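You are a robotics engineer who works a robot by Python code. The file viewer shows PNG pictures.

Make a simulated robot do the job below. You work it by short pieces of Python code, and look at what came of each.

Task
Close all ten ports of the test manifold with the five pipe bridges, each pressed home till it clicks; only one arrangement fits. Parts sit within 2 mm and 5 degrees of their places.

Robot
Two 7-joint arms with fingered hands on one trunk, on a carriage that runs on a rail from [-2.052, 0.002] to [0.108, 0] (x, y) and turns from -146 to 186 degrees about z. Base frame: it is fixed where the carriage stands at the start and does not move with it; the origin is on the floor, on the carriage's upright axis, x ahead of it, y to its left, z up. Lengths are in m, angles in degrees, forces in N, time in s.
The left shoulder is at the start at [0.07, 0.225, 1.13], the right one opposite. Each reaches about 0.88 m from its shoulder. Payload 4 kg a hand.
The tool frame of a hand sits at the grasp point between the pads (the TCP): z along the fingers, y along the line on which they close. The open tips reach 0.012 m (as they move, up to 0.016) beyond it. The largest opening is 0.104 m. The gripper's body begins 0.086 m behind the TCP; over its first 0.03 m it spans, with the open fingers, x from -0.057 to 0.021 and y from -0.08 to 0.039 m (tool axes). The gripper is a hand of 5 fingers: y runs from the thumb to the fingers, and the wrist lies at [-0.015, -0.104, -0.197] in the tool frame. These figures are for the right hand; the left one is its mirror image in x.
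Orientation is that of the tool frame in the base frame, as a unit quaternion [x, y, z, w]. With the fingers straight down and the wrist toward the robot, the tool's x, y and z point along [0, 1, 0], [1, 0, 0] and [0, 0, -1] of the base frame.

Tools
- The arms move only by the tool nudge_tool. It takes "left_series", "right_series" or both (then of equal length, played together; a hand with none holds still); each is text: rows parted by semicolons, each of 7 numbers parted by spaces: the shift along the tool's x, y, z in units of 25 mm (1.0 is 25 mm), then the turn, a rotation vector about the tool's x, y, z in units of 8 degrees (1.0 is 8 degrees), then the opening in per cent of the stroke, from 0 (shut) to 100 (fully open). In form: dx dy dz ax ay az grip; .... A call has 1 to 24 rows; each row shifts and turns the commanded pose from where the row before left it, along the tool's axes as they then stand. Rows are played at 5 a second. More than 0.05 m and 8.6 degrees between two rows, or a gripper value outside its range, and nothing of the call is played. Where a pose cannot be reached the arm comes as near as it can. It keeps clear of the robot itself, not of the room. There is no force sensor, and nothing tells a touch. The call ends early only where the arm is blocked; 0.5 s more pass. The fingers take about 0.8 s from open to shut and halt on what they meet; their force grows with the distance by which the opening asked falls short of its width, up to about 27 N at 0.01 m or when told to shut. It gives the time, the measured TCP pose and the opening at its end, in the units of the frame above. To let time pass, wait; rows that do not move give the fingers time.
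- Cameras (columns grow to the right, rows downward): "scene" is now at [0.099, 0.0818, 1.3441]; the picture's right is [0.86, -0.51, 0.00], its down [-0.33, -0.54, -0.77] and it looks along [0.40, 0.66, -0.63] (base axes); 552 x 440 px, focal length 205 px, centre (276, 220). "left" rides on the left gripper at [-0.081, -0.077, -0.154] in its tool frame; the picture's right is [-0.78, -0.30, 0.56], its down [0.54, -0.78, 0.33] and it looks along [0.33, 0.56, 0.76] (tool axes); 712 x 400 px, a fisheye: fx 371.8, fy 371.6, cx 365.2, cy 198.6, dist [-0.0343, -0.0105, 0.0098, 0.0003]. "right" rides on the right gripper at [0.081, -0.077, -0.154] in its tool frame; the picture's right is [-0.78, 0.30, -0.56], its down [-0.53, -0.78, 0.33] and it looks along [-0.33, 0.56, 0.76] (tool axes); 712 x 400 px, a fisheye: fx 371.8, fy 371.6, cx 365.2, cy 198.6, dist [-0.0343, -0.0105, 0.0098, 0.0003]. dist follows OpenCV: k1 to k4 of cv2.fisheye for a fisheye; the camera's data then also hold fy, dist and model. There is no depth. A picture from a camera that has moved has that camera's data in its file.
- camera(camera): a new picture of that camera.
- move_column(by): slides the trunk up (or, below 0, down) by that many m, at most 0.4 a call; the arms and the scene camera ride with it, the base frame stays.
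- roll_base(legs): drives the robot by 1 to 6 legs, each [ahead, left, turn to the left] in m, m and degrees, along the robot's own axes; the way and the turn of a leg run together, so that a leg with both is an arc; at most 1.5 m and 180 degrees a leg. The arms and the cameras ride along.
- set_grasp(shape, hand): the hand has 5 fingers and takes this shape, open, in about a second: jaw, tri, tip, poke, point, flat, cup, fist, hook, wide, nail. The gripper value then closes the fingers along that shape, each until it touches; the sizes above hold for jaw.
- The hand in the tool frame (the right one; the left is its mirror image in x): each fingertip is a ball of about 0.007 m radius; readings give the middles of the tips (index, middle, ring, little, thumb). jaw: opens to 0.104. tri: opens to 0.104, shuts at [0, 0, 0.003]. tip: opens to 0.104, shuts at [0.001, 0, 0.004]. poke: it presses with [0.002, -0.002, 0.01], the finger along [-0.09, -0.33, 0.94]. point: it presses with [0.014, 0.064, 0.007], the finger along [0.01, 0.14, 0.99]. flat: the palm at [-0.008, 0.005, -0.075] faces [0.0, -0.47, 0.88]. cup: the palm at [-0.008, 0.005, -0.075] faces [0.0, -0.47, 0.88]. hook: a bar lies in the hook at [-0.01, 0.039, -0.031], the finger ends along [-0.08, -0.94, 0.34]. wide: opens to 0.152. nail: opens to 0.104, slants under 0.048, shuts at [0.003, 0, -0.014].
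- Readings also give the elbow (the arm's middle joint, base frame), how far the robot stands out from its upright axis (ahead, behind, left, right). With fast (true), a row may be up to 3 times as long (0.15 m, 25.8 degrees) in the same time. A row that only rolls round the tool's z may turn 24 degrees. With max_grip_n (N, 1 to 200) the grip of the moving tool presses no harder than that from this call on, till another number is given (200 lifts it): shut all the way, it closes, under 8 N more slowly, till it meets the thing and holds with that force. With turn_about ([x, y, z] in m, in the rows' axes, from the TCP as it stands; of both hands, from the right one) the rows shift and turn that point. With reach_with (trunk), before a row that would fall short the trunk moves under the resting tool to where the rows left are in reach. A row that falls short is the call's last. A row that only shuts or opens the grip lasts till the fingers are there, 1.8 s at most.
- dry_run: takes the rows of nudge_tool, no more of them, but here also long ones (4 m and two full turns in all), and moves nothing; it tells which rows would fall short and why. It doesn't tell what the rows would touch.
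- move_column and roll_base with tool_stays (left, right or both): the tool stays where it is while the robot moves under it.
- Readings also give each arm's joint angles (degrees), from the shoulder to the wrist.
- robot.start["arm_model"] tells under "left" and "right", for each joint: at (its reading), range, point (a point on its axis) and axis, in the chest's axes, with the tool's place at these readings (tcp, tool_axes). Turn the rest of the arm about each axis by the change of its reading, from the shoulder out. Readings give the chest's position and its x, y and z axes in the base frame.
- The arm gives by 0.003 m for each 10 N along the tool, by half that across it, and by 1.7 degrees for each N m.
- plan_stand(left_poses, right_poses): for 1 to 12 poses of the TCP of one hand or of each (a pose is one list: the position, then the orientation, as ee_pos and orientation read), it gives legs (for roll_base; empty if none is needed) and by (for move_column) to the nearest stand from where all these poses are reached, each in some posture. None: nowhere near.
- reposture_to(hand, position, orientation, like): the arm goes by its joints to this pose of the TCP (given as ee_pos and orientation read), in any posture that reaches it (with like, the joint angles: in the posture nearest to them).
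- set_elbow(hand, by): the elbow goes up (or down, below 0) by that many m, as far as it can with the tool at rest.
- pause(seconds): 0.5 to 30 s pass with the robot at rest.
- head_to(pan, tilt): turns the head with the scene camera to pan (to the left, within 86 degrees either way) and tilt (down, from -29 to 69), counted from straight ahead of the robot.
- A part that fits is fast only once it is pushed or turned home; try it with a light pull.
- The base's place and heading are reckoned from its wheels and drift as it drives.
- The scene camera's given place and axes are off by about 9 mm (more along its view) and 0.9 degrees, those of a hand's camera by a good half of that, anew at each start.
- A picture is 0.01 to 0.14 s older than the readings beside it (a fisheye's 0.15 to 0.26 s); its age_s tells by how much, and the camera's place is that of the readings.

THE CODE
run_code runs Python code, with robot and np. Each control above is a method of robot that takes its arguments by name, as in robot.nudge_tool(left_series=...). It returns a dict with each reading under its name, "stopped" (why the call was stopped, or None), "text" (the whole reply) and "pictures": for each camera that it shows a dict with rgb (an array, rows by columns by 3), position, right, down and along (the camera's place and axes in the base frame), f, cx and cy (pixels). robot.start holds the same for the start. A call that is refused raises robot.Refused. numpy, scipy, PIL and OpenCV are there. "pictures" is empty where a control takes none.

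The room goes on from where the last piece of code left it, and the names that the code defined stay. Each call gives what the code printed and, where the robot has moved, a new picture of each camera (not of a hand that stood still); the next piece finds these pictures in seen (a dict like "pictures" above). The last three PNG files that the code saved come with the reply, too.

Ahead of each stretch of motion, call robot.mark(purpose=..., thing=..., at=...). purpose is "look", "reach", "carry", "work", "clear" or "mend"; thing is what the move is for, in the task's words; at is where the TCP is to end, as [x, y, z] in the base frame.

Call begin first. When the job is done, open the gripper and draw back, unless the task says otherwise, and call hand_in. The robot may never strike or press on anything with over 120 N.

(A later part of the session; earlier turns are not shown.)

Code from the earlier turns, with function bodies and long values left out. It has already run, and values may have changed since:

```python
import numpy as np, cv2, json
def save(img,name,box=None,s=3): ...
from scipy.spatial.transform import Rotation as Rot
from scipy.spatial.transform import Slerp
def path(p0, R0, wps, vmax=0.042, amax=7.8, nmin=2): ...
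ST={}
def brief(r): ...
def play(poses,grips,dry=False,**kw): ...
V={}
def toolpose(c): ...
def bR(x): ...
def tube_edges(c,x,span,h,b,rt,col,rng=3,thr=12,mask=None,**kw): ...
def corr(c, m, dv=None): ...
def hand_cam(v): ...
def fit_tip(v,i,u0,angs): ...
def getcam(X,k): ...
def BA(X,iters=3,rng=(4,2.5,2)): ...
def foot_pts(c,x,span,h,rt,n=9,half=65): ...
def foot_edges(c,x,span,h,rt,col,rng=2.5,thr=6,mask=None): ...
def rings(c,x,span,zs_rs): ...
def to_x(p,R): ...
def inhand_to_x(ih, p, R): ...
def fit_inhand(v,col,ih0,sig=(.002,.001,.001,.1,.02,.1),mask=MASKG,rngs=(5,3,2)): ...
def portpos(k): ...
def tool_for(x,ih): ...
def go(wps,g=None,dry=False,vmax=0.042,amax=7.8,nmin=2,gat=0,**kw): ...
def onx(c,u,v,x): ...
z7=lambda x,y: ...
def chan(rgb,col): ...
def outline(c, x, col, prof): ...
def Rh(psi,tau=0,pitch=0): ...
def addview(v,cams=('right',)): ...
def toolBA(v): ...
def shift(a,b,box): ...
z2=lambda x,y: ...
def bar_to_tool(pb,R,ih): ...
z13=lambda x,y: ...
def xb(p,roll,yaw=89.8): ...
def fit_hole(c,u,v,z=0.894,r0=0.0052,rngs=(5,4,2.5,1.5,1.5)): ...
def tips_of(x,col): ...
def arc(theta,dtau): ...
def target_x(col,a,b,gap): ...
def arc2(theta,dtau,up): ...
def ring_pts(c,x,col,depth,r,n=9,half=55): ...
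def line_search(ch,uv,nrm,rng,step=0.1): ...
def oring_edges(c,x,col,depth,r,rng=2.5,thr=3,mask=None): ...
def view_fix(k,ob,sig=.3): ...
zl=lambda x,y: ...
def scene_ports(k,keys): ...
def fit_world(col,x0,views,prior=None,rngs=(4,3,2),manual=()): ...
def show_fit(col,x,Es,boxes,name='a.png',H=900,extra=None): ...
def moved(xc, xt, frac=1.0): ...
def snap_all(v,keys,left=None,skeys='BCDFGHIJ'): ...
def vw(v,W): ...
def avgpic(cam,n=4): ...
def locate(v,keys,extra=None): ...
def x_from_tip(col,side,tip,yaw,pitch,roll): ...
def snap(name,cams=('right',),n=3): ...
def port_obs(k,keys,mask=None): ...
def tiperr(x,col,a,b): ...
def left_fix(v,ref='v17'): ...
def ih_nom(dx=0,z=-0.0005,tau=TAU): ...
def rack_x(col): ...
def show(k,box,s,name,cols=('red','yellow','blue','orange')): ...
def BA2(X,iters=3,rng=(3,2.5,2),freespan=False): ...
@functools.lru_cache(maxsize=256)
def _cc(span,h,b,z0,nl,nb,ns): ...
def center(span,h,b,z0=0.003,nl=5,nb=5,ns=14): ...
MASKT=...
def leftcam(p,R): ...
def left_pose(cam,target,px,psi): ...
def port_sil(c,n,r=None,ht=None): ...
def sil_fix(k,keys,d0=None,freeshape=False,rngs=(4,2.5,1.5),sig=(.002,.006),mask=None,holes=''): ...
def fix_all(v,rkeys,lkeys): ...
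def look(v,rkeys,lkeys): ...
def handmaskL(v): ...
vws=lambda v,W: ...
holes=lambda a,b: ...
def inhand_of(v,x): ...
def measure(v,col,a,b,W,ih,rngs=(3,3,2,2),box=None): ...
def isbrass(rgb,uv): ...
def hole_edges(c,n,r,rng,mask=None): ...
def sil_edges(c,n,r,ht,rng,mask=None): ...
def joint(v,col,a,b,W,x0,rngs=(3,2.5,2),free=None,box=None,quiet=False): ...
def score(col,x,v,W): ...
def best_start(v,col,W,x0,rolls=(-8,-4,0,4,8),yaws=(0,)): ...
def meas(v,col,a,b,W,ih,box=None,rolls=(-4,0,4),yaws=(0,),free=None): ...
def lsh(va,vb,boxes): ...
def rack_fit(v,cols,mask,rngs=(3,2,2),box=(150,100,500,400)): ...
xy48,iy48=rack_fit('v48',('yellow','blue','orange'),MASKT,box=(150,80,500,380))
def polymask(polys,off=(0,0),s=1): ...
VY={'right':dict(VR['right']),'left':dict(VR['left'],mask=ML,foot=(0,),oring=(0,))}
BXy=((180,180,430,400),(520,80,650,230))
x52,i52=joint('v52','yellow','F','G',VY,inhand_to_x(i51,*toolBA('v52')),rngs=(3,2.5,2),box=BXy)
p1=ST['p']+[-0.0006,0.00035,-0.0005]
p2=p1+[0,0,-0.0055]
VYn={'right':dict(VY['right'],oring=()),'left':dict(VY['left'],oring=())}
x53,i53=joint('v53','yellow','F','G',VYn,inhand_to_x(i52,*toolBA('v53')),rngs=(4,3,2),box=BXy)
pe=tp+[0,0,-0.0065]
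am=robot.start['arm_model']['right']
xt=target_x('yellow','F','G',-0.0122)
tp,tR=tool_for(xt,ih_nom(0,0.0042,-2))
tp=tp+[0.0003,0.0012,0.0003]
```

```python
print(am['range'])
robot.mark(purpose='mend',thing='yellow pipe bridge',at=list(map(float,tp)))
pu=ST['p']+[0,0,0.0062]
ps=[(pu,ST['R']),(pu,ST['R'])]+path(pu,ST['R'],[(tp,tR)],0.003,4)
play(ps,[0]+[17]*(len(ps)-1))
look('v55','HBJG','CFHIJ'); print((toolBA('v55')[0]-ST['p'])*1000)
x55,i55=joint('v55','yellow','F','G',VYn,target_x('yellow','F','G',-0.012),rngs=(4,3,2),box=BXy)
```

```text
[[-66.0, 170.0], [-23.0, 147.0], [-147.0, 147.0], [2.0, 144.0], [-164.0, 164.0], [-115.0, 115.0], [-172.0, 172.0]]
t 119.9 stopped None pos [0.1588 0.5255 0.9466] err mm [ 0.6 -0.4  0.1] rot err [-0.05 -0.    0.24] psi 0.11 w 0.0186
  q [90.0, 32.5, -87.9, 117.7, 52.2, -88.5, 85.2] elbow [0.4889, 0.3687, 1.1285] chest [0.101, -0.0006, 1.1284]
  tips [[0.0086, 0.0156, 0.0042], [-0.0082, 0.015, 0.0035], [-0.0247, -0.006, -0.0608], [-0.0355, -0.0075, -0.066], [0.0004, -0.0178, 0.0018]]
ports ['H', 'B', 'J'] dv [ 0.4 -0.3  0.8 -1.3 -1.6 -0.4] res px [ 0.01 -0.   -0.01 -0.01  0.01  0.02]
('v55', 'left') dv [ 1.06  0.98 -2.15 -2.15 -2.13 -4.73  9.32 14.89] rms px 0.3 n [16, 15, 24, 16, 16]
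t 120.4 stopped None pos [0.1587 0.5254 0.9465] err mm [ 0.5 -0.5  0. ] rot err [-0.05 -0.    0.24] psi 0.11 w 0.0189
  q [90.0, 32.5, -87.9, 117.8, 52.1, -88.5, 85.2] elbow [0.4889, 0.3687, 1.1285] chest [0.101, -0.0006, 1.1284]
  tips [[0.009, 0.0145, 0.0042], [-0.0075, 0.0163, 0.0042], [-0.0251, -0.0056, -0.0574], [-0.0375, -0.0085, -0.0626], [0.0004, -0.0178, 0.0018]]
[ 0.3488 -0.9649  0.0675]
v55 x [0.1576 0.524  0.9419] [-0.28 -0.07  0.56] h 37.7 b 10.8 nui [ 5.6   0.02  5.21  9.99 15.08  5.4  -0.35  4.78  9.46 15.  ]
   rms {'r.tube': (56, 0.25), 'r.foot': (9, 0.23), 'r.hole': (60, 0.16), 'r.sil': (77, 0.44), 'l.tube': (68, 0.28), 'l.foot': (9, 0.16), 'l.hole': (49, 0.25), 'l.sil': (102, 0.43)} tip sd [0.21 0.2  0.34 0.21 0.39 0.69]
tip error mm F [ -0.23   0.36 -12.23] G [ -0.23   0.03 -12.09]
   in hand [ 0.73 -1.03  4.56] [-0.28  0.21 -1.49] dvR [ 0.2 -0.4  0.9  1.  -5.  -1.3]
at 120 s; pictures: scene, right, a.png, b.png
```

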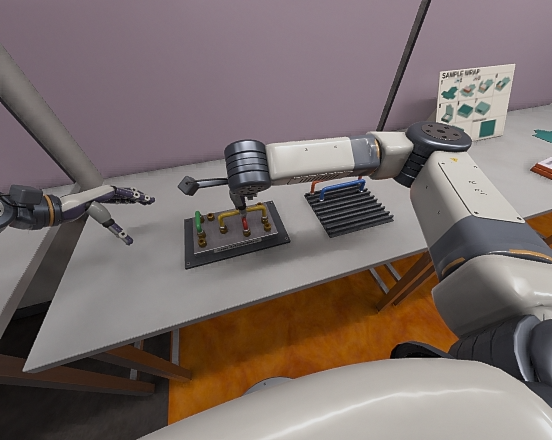

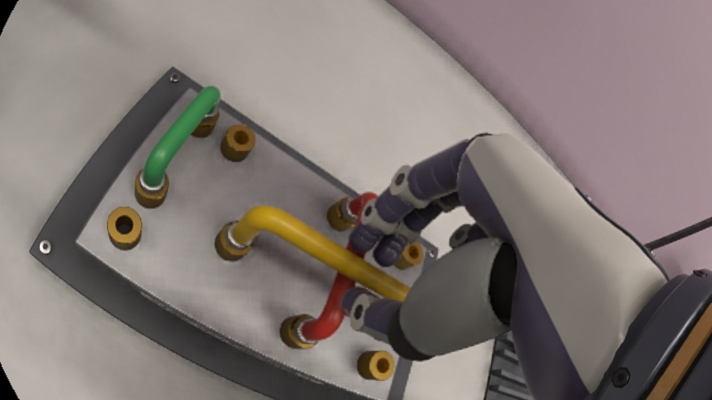

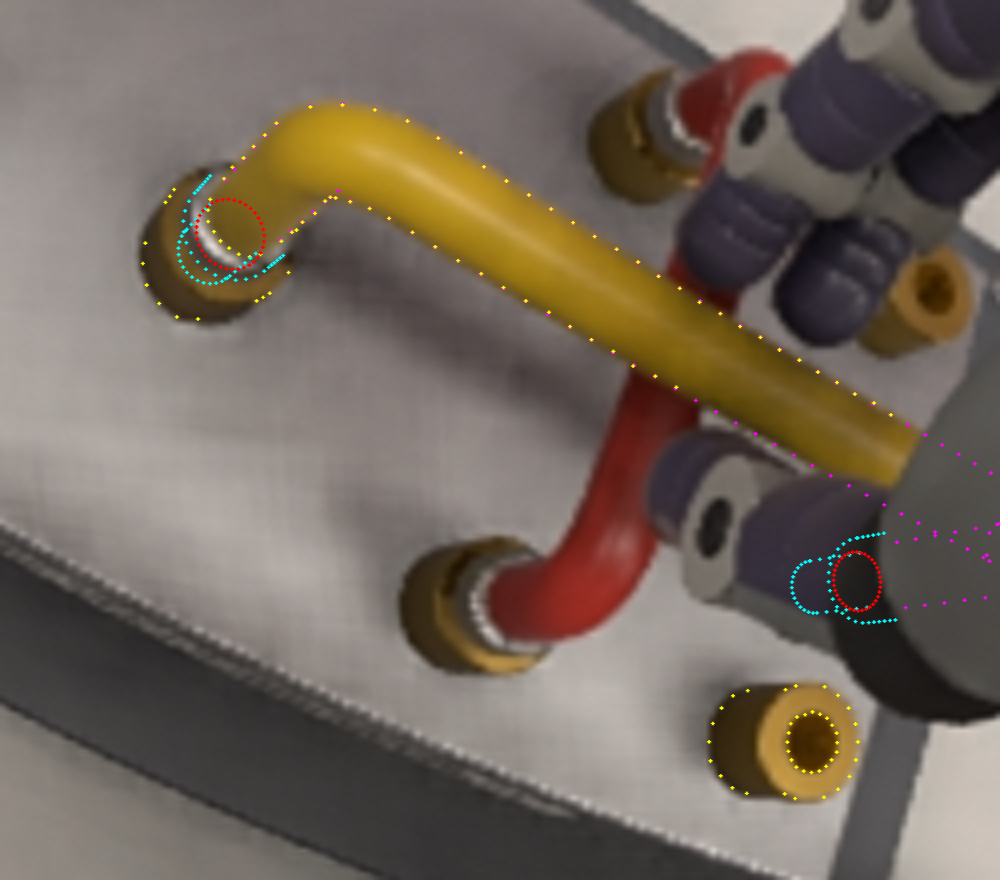

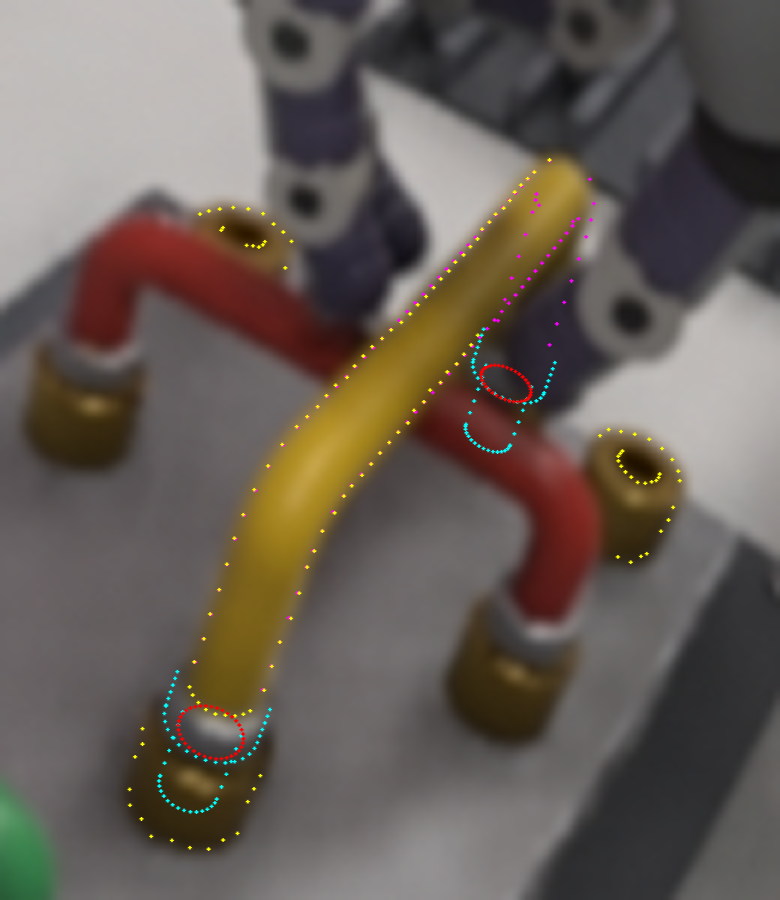

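```python
p0=ST['p']+[0,-0.0003,-0.0012]; pe=p0+[0,0,-0.0078]
robot.mark(purpose='work',thing='yellow pipe bridge',at=list(map(float,pe)))
ps=[(p0,ST['R'])]*2+path(p0,ST['R'],[(pe,ST['R'])],0.003)
play(ps,[17]+[0]*(len(ps)-1),max_grip_n=20)
look('v56','HBJG','CFHIJ'); print((toolBA('v56')[0]-ST['p'])*1000)
x56,i56=joint('v56','yellow','F','G',VYn,target_x('yellow','F','G',-0.013),rngs=(4,3,2),box=BXy)
```

```text
t 122.5 stopped None pos [0.1598 0.5257 0.9444] err mm [1.6 0.1 6.9] rot err [0.29 0.11 0.13] psi 0.00 w 0.0096
  q [89.4, 32.5, -88.1, 117.8, 51.1, -88.3, 85.5] elbow [0.4893, 0.3675, 1.1266] chest [0.1011, -0.0011, 1.1292]
  tips [[0.0088, 0.0094, 0.003], [-0.0094, 0.0104, 0.0028], [-0.0248, -0.0059, -0.0633], [-0.0361, -0.0066, -0.0694], [0.0002, -0.011, 0.0023]]
ports ['H', 'B', 'J'] dv [-0.7  0.2 -0.7 -3.3 -0.5 -0.4] res px [-0.07 -0.01  0.05  0.06  0.   -0.05]
('v56', 'left') dv [ 1.08  0.06 -1.99 -2.7  -2.49 -3.34  9.32 14.89] rms px 0.3 n [16, 16, 24, 15, 16]
t 123.0 stopped None pos [0.1598 0.5257 0.9444] err mm [1.6 0.1 6.9] rot err [0.29 0.11 0.13] psi 0.00 w 0.0099
  q [89.4, 32.5, -88.1, 117.9, 51.1, -88.3, 85.5] elbow [0.4893, 0.3675, 1.1266] chest [0.1012, -0.001, 1.1291]
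  tips [[0.0088, 0.0094, 0.003], [-0.0094, 0.0104, 0.0028], [-0.0255, -0.0041, -0.0646], [-0.0367, -0.0055, -0.0701], [0.0002, -0.011, 0.0023]]
[ 0.2311 -0.2681  5.5502]
v56 x [0.158  0.524  0.9404] [-0.01  0.46  0.44] h 37.8 b 10.9 nui [ 5.61  0.04  5.22 10.02 15.05  5.44 -0.36  4.78  9.46 15.03]
   rms {'r.tube': (55, 0.27), 'r.foot': (9, 0.22), 'r.hole': (60, 0.19), 'r.sil': (79, 0.52), 'l.tube': (68, 0.27), 'l.foot': (9, 0.36), 'l.hole': (48, 0.28), 'l.sil': (102, 0.38)} tip sd [0.21 0.21 0.33 0.21 0.4  0.7 ]
tip error mm F [ -0.4   -0.06 -13.25] G [ -0.4    0.19 -14.21]
   in hand [ 0.29 -1.34  2.59] [ 0.02  0.48 -1.81] dvR [-0.9  0.1 -0.7 -0.6 -3.2 -1.1]
at 123 s; pictures: scene, right, a.png, b.png
```

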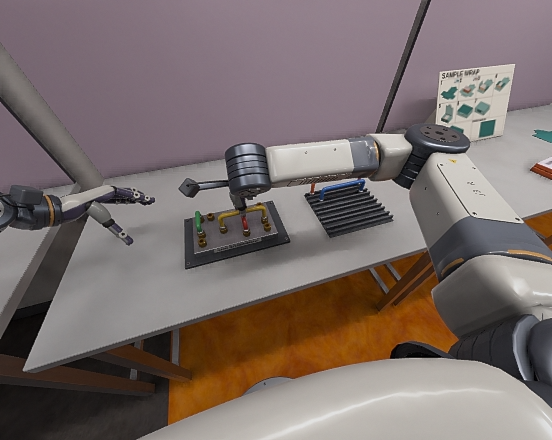

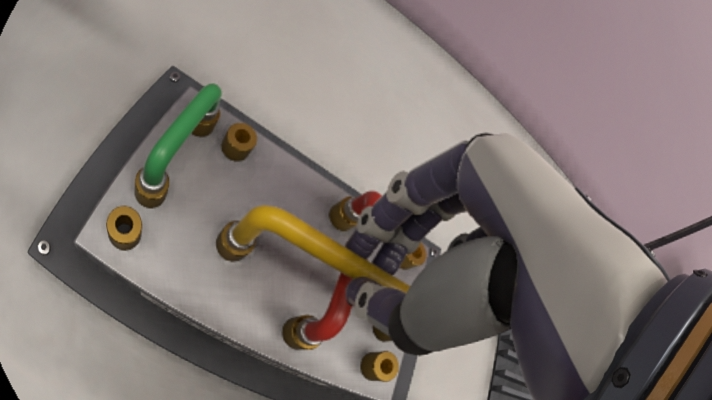

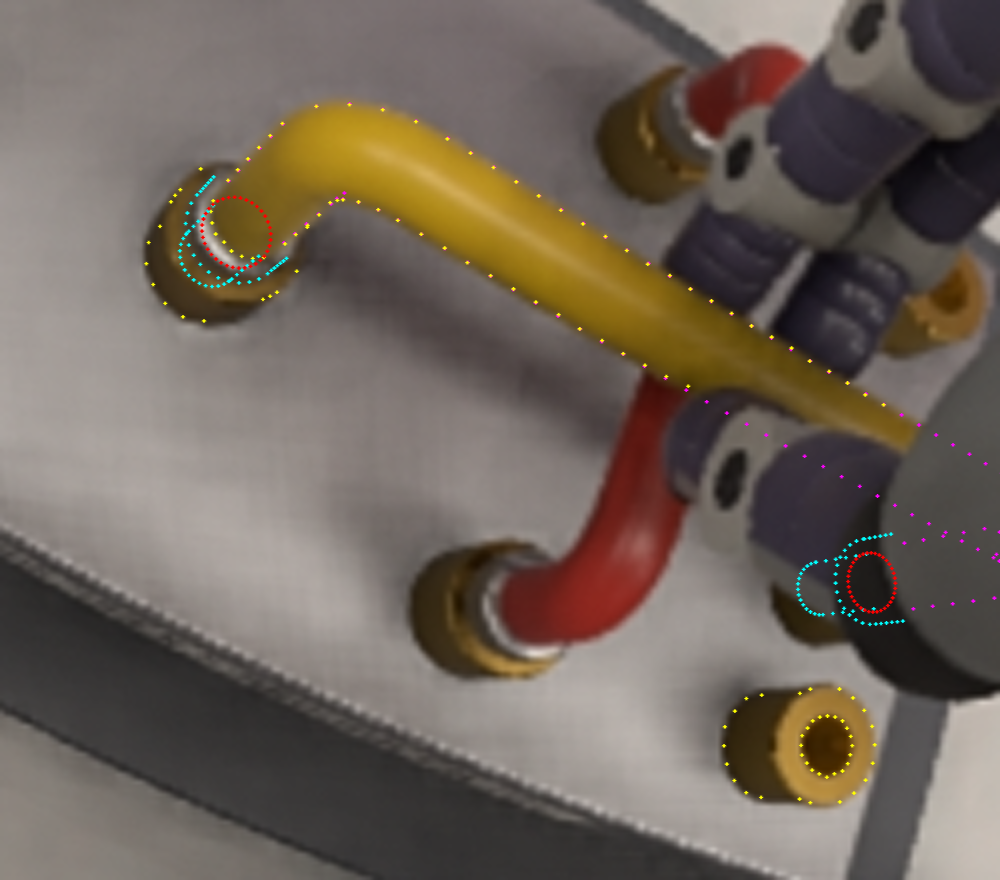

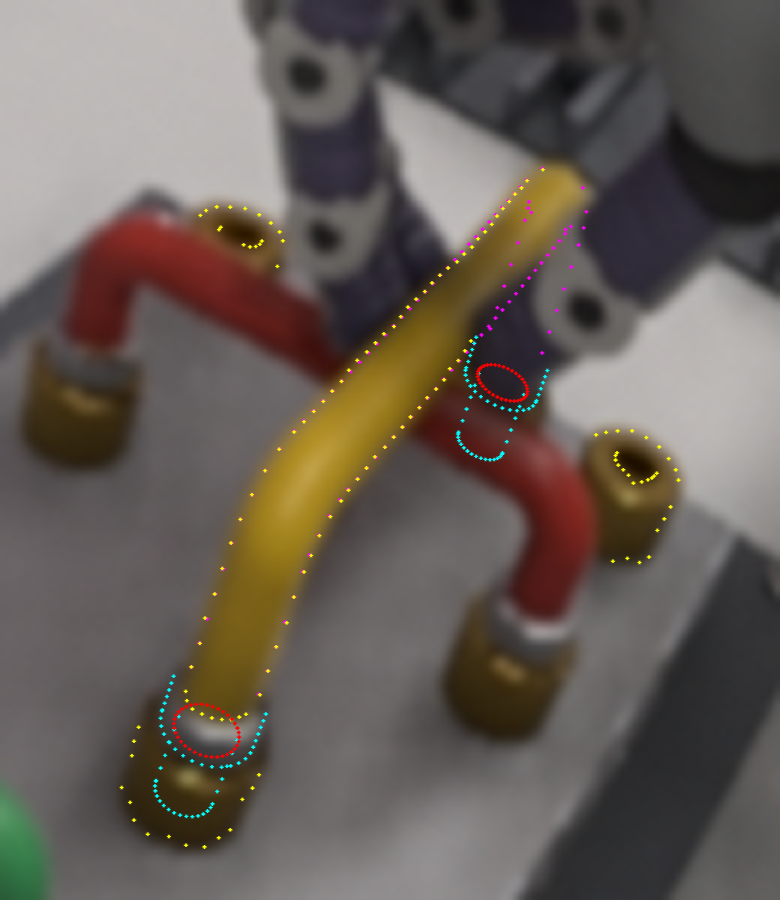

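```python
tp=np.r_[ST['p'][:2],0.9462]
robot.mark(purpose='work',thing='yellow pipe bridge',at=list(map(float,tp)))
go([(tp,ST['R'])],vmax=0.004)
look('v57','HBJG','CFHIJ'); print((toolBA('v57')[0]-ST['p'])*1000)
x57,i57=joint('v57','yellow','F','G',VYn,target_x('yellow','F','G',-0.013),rngs=(4,3,2),box=BXy)
```

```text
t 124.3 stopped None pos [0.1586 0.5257 0.9452] err mm [ 0.4  0.1 -1. ] rot err [-0.05 -0.11  0.12] psi -0.00 w 0.0088
  q [89.6, 32.6, -87.8, 118.0, 51.9, -88.7, 85.2] elbow [0.4924, 0.3657, 1.1281] chest [0.1003, 0.0009, 1.1308]
  tips [[0.009, 0.0104, 0.0041], [-0.0093, 0.0097, 0.0045], [-0.0255, -0.0041, -0.0646], [-0.0367, -0.0055, -0.0701], [-0.0001, -0.0098, 0.002]]
ports ['H', 'B', 'J'] dv [ 0.2 -0.6 -0.1 -1.8 -0.7 -1. ] res px [-0.04 -0.    0.04  0.03  0.   -0.02]
('v57', 'left') dv [ 1.2   0.97 -2.39 -0.98 -1.92 -2.87  9.33 14.89] rms px 0.25 n [15, 16, 23, 15, 16]
t 124.8 stopped None pos [0.1585 0.5256 0.9453] err mm [ 0.3 -0.  -0.9] rot err [-0.05 -0.    0.35] psi 0.23 w 0.0088
  q [89.6, 32.6, -87.8, 118.0, 51.8, -88.6, 85.2] elbow [0.4924, 0.3657, 1.1281] chest [0.1004, 0.0008, 1.1309]
  tips [[0.0078, 0.0099, 0.0038], [-0.0093, 0.0097, 0.0045], [-0.0255, -0.0038, -0.0648], [-0.0367, -0.0055, -0.0701], [-0.0001, -0.0098, 0.002]]
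[ 0.3068 -0.9786 -1.4231]
v57 x [0.1579 0.5238 0.9405] [-0.16  0.18  0.38] h 37.8 b 10.8 nui [ 5.62 -0.01  5.22 10.06 14.77  5.4  -0.25  4.84  9.53 14.97]
   rms {'r.tube': (55, 0.26), 'r.foot': (9, 0.23), 'r.hole': (60, 0.18), 'r.sil': (79, 0.48), 'l.tube': (68, 0.32), 'l.foot': (9, 0.19), 'l.hole': (46, 0.3), 'l.sil': (101, 0.39)} tip sd [0.21 0.2  0.33 0.21 0.39 0.71]
tip error mm F [ -0.25  -0.14 -13.43] G [ -0.25  -0.21 -13.81]
   in hand [ 0.49 -0.88  4.23] [-0.25  0.4  -1.55] dvR [ 0.  -0.7 -0.   0.3 -3.6 -2. ]
at 125 s; pictures: scene, a.png, b.png
```

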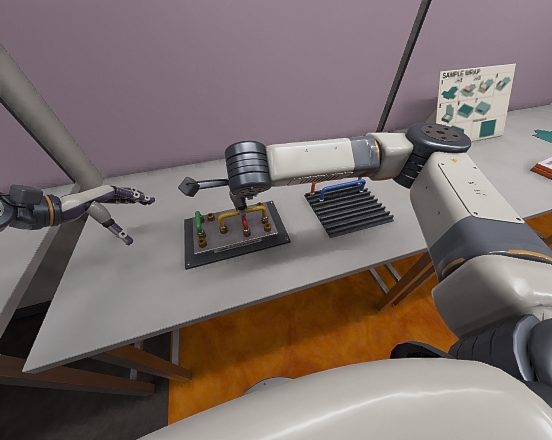

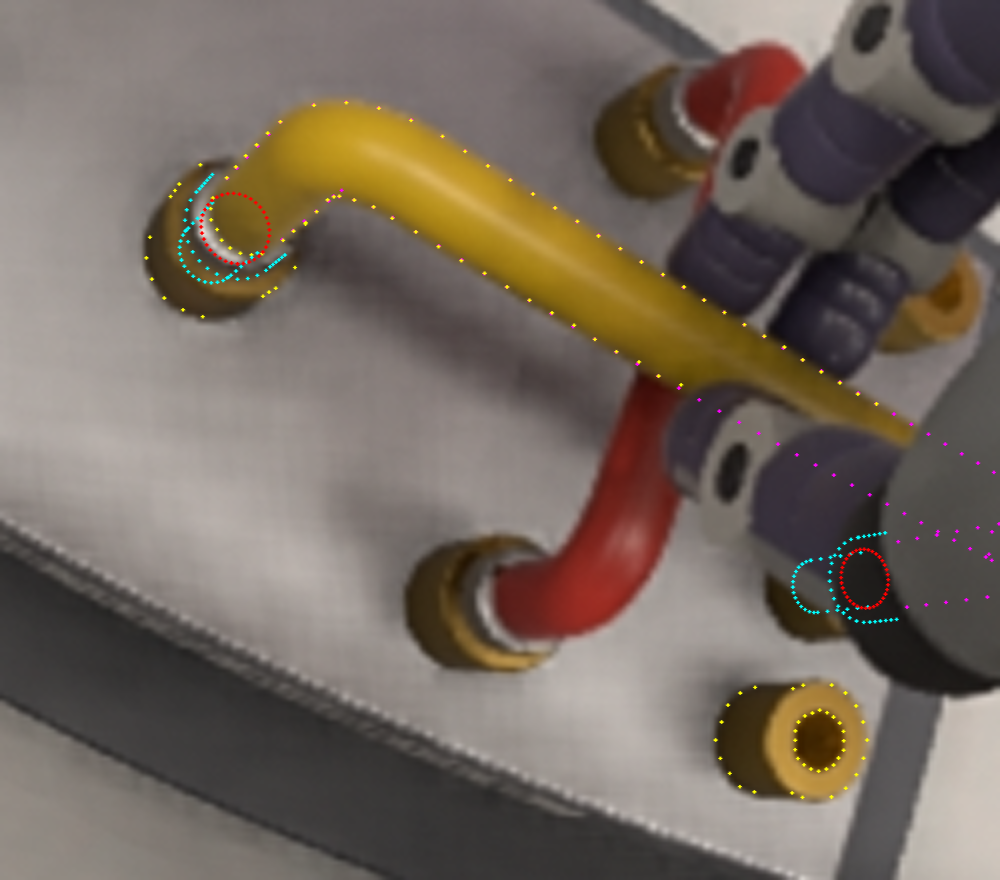

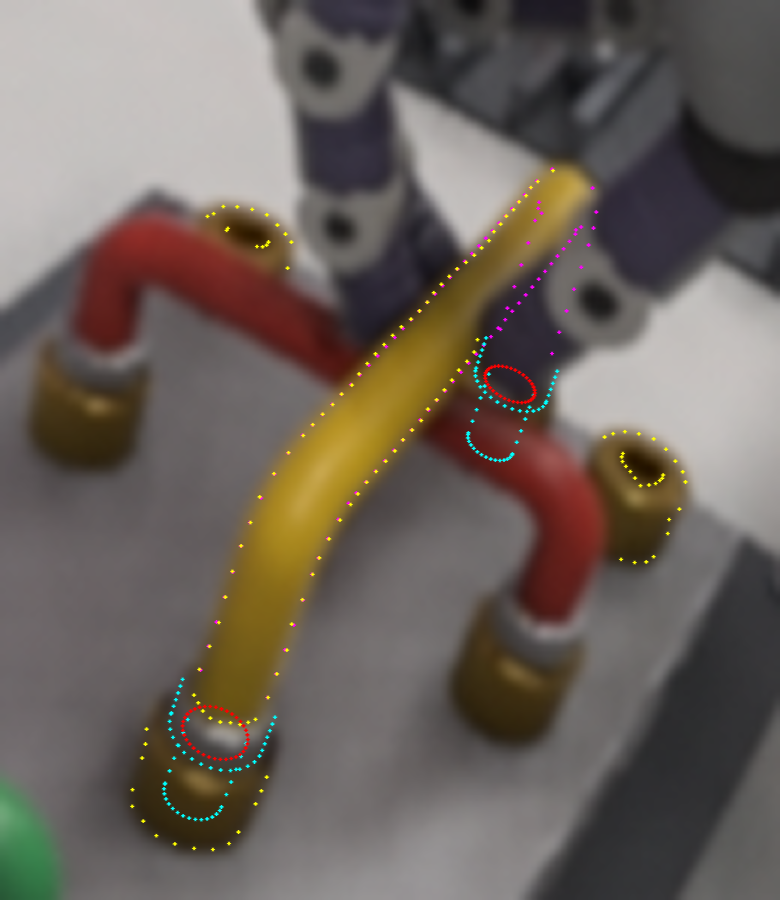

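```python
a,b=V['v48']['right']['rgb'],V['v49']['right']['rgb']
for nm,bx in {'blue':(255,120,340,175),'bluefoot':(228,160,262,195),'orange':(260,65,340,115),'rack':(90,250,220,380),'yellow':(240,200,320,250)}.items(): print(nm,shift(a,b,bx))
save(np.hstack([a[100:290,220:490],b[100:290,220:490]]),'a.png',None,3)
save(V['v55']['left']['rgb'],'b.png',(540,20,700,170),7)
```

```text
blue (array([-1.17,  3.09], dtype=float32), 0.955)
bluefoot (array([-1.34,  1.88], dtype=float32), 0.953)
orange (array([-0.8 ,  1.05], dtype=float32), 0.999)
rack (array([-0.04,  0.39], dtype=float32), 0.993)
yellow (array([-0.25, -0.01], dtype=float32), 0.995)
at 125 s; pictures: a.png, b.png
```

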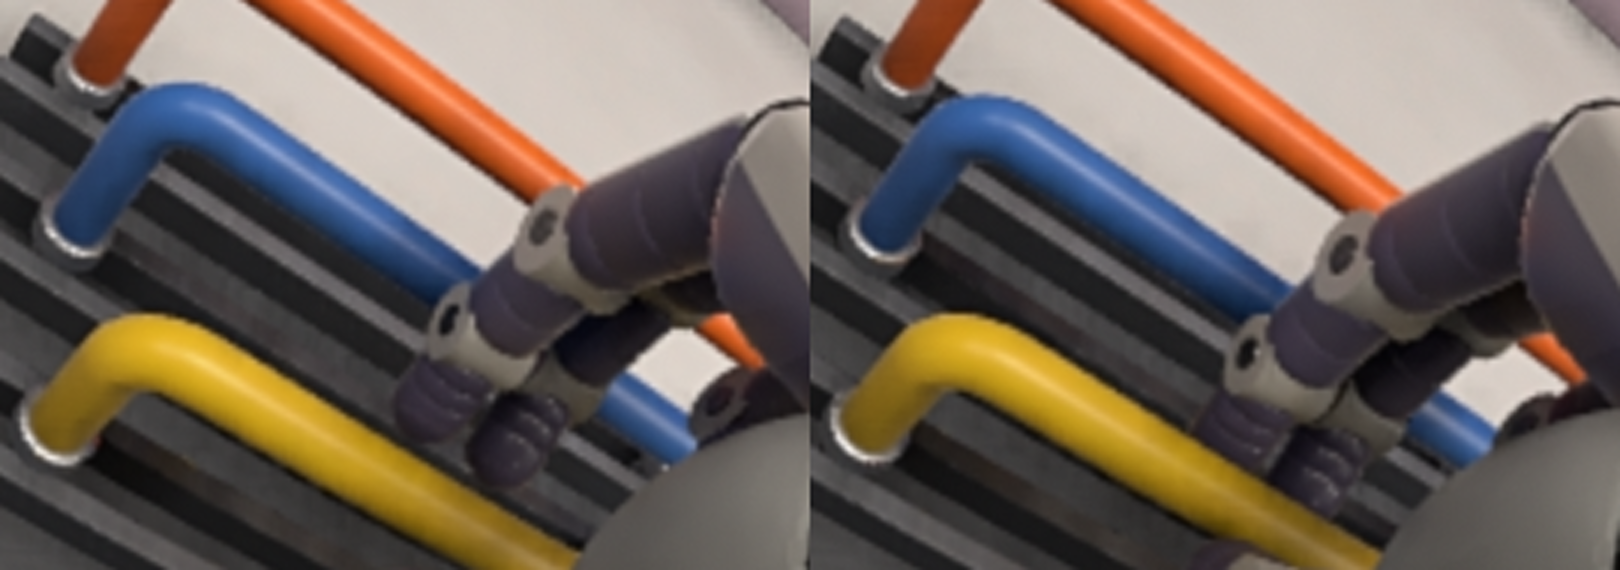

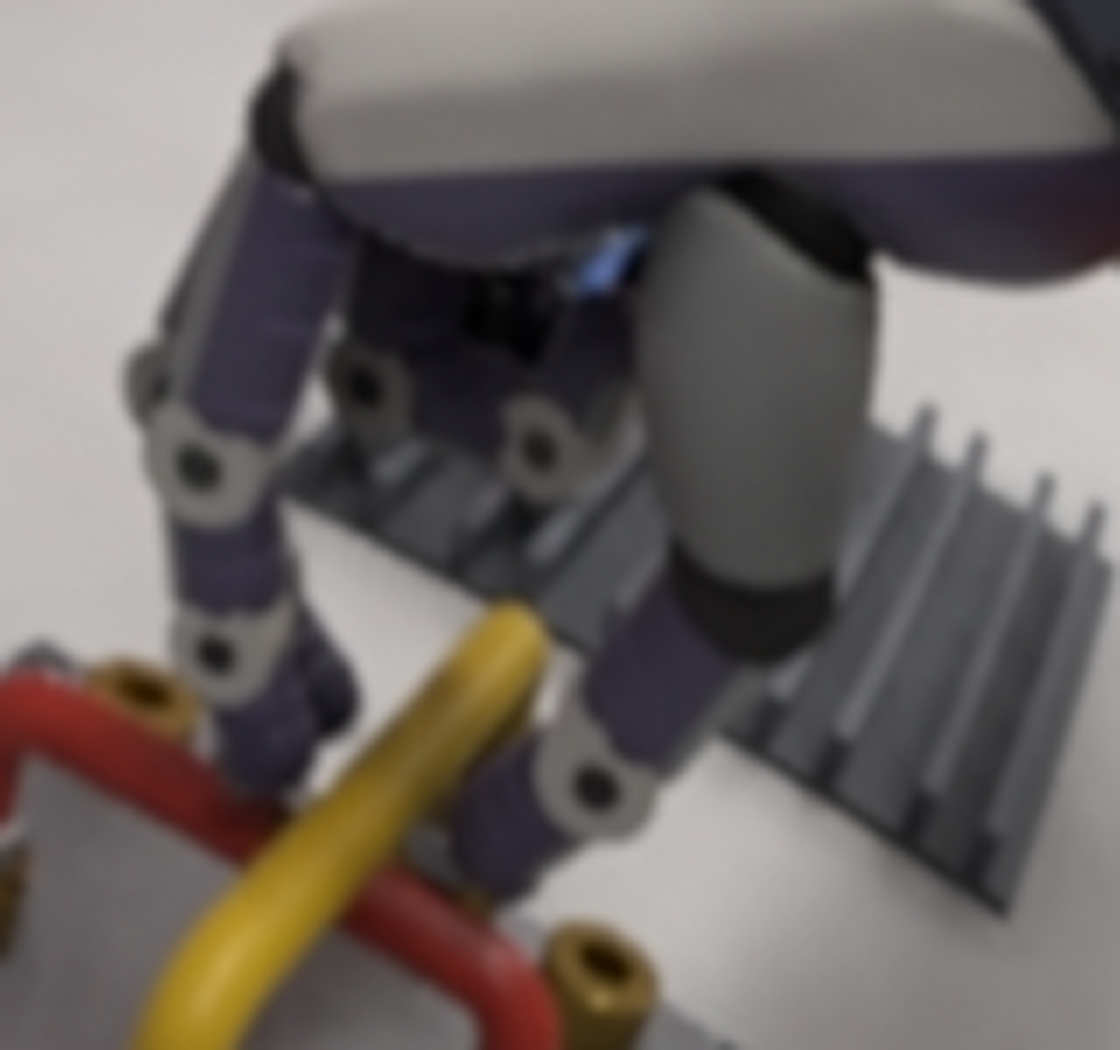

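```python
FREE='BDHJ'
ihb=ih_nom(0,0.0018,-16)
gp,gR=tool_for(rack_x('blue'),ihb); gp=gp+[0.0005,0.002,0]; print(gp)
hov=gp+[0,0,0.028]
R0=ST['R']; sl=Slerp([0,1],Rot.from_matrix([R0,gR]))
wps=[(ST['p']+[0.002,0,0.022],R0),(np.array([0.24,0.535,0.985]),sl(0.3).as_matrix()),(np.array([0.44,0.565,0.975]),sl(0.93).as_matrix()),(hov,gR)]
ps=[(ST['p'],R0)]+path(ST['p'],R0,wps)
play(ps,[18]*len(ps),dry=True)
robot.mark(purpose='reach',thing='blue pipe bridge',at=list(map(float,hov)))
play(ps,[18]*len(ps))
snap('v58',('right','left'),n=4); addview('v58'); brief(ST['r'])
xb58,ib58=rack_fit('v58',('blue','orange'),MASKT,box=(130,100,480,400))
save(V['v58']['left']['rgb'],'b.png',(430,80,660,300),5)
```

```text
[0.4978 0.5713 0.9175]
13 rows
every row is in reach
right fingertips at the last pose, as now bent (base frame): [[0.49, 0.581, 0.944], [0.507, 0.581, 0.944], [0.523, 0.549, 1.006], [0.535, 0.546, 1.011], [0.498, 0.561, 0.94]]
t 129.0 stopped None pos [0.4967 0.5692 0.9449] err mm [-1.1 -2.1 -0.6] rot err [-0.37  0.24  0.01] psi -0.08 w 0.0178
  q [79.8, 82.9, -83.7, 113.9, 51.5, -44.7, 47.5] elbow [0.6602, 0.1318, 1.1256] chest [0.1011, -0.0006, 1.1337]
  tips [[0.0093, 0.0167, 0.0041], [-0.0083, 0.0164, 0.0045], [-0.0253, -0.0074, -0.0547], [-0.0358, -0.0079, -0.0622], [0.0006, -0.0172, 0.0038]]
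t 129.5 stopped None pos [0.4966 0.5692 0.9449] err mm [-1.2 -2.1 -0.6] rot err [-0.48  0.24  0.01] psi -0.08 w 0.0178
  q [79.8, 82.8, -83.7, 114.0, 51.5, -44.7, 47.5] elbow [0.6602, 0.1318, 1.1256] chest [0.101, -0.0006, 1.1337]
  tips [[0.0093, 0.0167, 0.0041], [-0.0083, 0.0164, 0.0045], [-0.0253, -0.0074, -0.0547], [-0.0358, -0.0079, -0.0622], [0.0006, -0.0172, 0.0038]]
dv [-0.8 -0.9  1.2 -5.1  1.   2.4] bridge [0.4978 0.5682 0.9156] [-0.09  0.03 -0.7 ] tool-cmd mm [-1.5 -2.6 -0.2] [-0.69  0.25  0.14] in hand [-1.53 -8.3  28.45] [ -0.08  -0.25 -16.01] cost 42.4 162
at 130 s; pictures: scene, right, a.png, b.png
```

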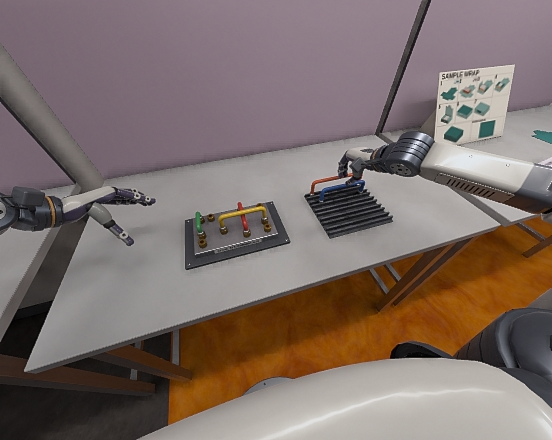

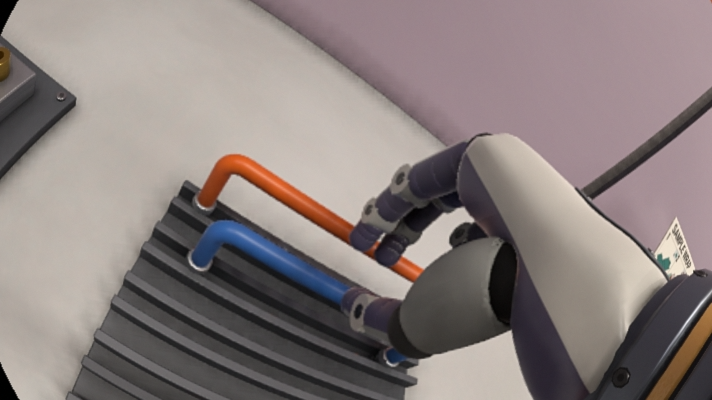

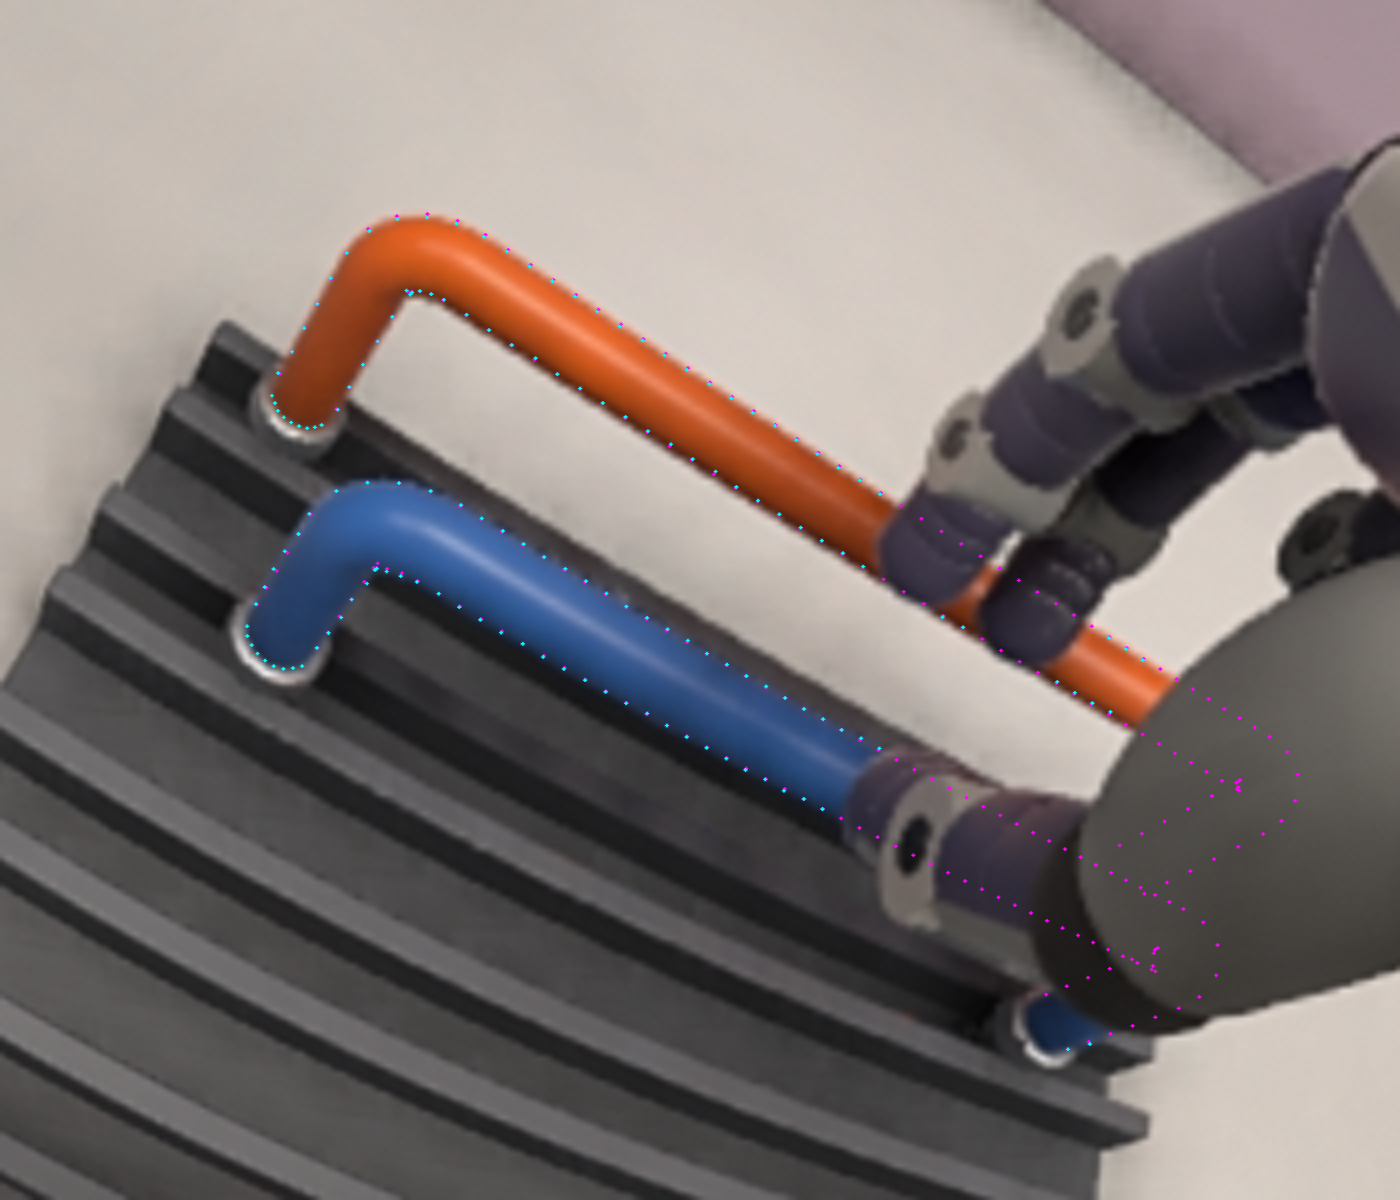

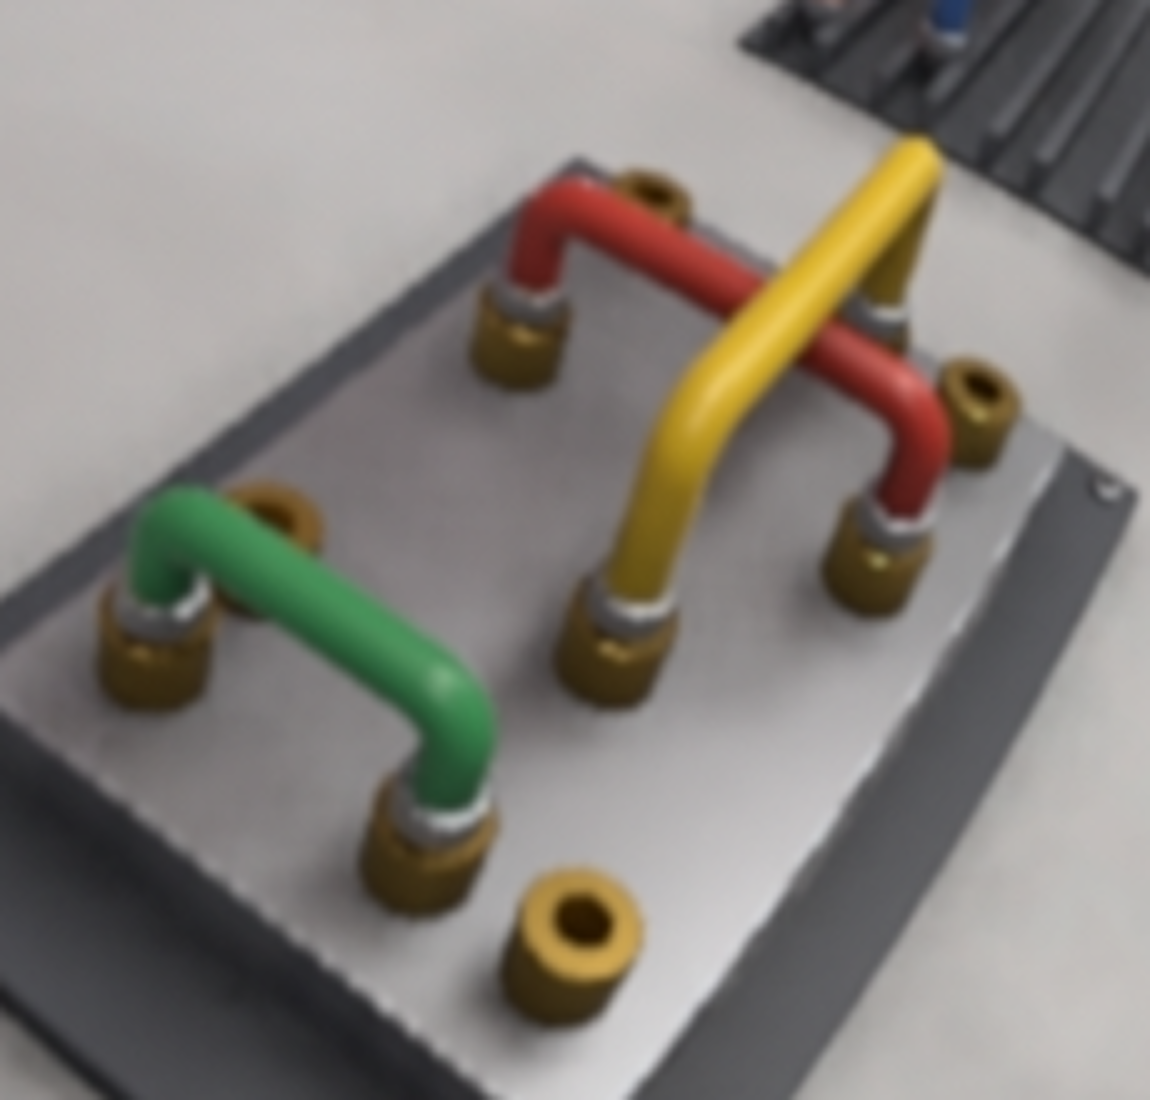

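```python
ihb=ih_nom(0,0.0024,-16); ihb[1]=-0.0009
pa,Ra=toolBA('v58'); tp,tR=tool_for(xb58,ihb)
cp=tp-(pa-ST['p']); print(tp,cp)
robot.mark(purpose='reach',thing='blue pipe bridge',at=list(map(float,cp)))
go([(np.r_[cp[:2],cp[2]+0.014],ST['R']),(cp,ST['R'])],vmax=0.012)
snap('v59',('right',),n=4); addview('v59'); brief(ST['r'])
xb59,ib59=rack_fit('v59',('blue','orange'),MASKT,box=(150,80,500,380))
```

```text
[0.4978 0.5684 0.9182] [0.4993 0.571  0.9184]
t 130.6 stopped None pos [0.4977 0.5714 0.9172] err mm [-1.6  0.4 -1.2] rot err [-0.48  0.24  0.01] psi -0.08 w 0.0178
  q [76.7, 82.5, -85.0, 113.2, 47.1, -41.5, 50.6] elbow [0.661, 0.1356, 1.1188] chest [0.1011, -0.0005, 1.1337]
  tips [[0.0093, 0.0167, 0.0041], [-0.0083, 0.0164, 0.0045], [-0.0253, -0.0074, -0.0547], [-0.0358, -0.0079, -0.0622], [0.0006, -0.0172, 0.0038]]
t 131.1 stopped None pos [0.4978 0.5713 0.9175] err mm [-1.5  0.3 -0.9] rot err [-0.48  0.24  0.01] psi -0.08 w 0.0178
  q [76.7, 82.5, -85.0, 113.2, 47.2, -41.5, 50.5] elbow [0.6584, 0.1336, 1.1198] chest [0.101, -0.0006, 1.1337]
  tips [[0.0093, 0.0167, 0.0041], [-0.0083, 0.0164, 0.0045], [-0.0253, -0.0074, -0.0547], [-0.0358, -0.0079, -0.0622], [0.0006, -0.0172, 0.0038]]
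dv [-0.1 -2.   1.6 -3.9  0.2 -0.7] bridge [0.4976 0.5682 0.9156] [-0.09  0.03 -0.7 ] tool-cmd mm [-1.3 -2.9  1.1] [-0.67  0.2  -0.01] in hand [ 0.36 -0.89  3.75] [  0.06  -0.16 -16.03] cost 45.3 156
at 131 s; pictures: scene, right, a.png
```

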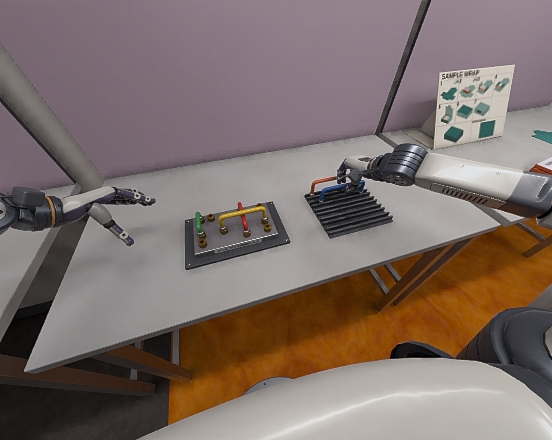

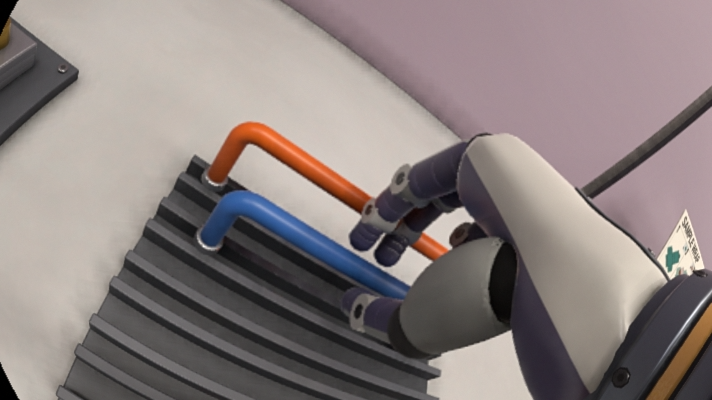

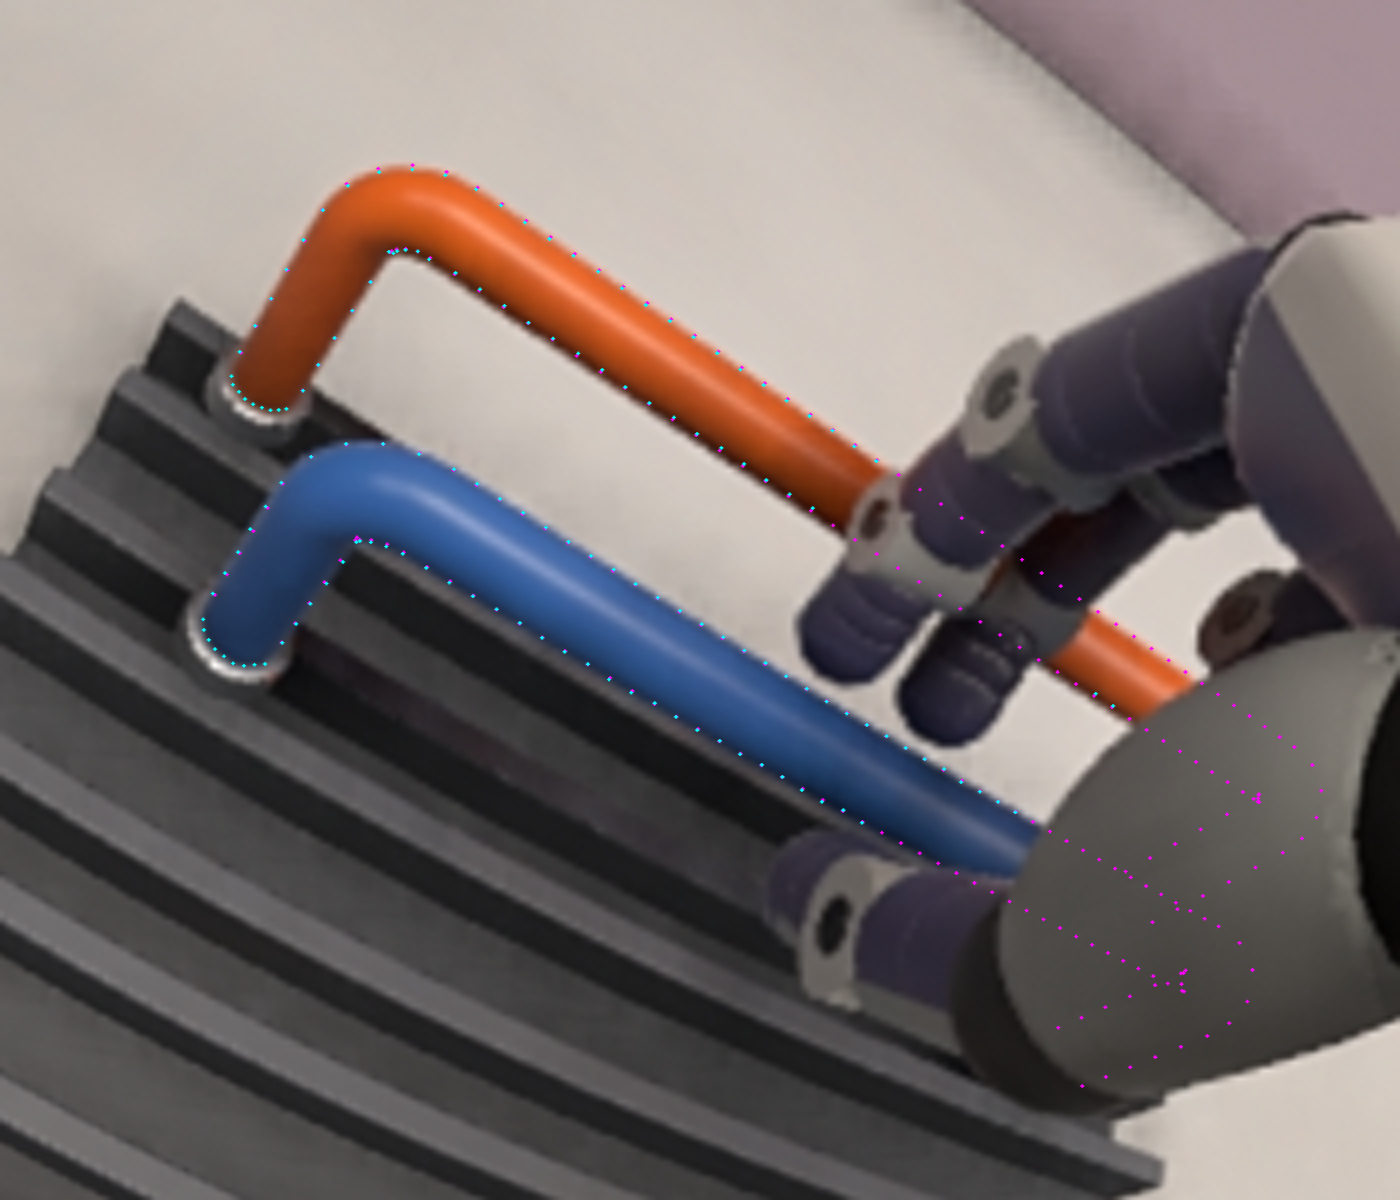

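```python
_=fit_inhand('v48','yellow',iy48,sig=(.003,.003,.005,.1,.01,.1),mask=MASKT)
_=fit_inhand('v59','blue',ib59,sig=(.003,.003,.005,.1,.01,.1),mask=MASKT)
_=fit_inhand('v55','yellow',i55,sig=(.003,.003,.005,.1,.01,.1),mask=MASKT); print(i55[:3]*1000)
for v in ('v47','v48','v58','v59'): print(v,toolpose(V[v]['right'])[0],V[v]['r']['right_ee_pos'])
```

```text
inhand mm [ 0.82 -2.9  -3.63] deg [ 0.24  0.11 -8.19] sd [0.18 0.48 0.98] [0.17 0.32 0.34] n 56 9 cost 4.8
inhand mm [ 0.48 -2.63  0.15] deg [  0.07  -0.04 -14.79] sd [0.13 0.5  1.02] [0.16 0.31 0.38] n 57 9 cost 7.8
inhand mm [ 0.68 -0.84  4.84] deg [-0.08  0.32 -1.51] sd [0.19 0.52 1.07] [0.18 0.33 0.32] n 60 9 cost 9.7
[ 0.7323 -1.026   4.5644]
v47 [0.4972 0.5271 0.9424] [0.498, 0.5271, 0.9428]
v48 [0.4982 0.5303 0.9113] [0.4976, 0.5293, 0.913]
v58 [0.4977 0.57   0.9432] [0.4966, 0.5692, 0.9449]
v59 [0.4984 0.5688 0.9183] [0.4978, 0.5713, 0.9175]
at 131 s; pictures: none, as the robot has not moved
```

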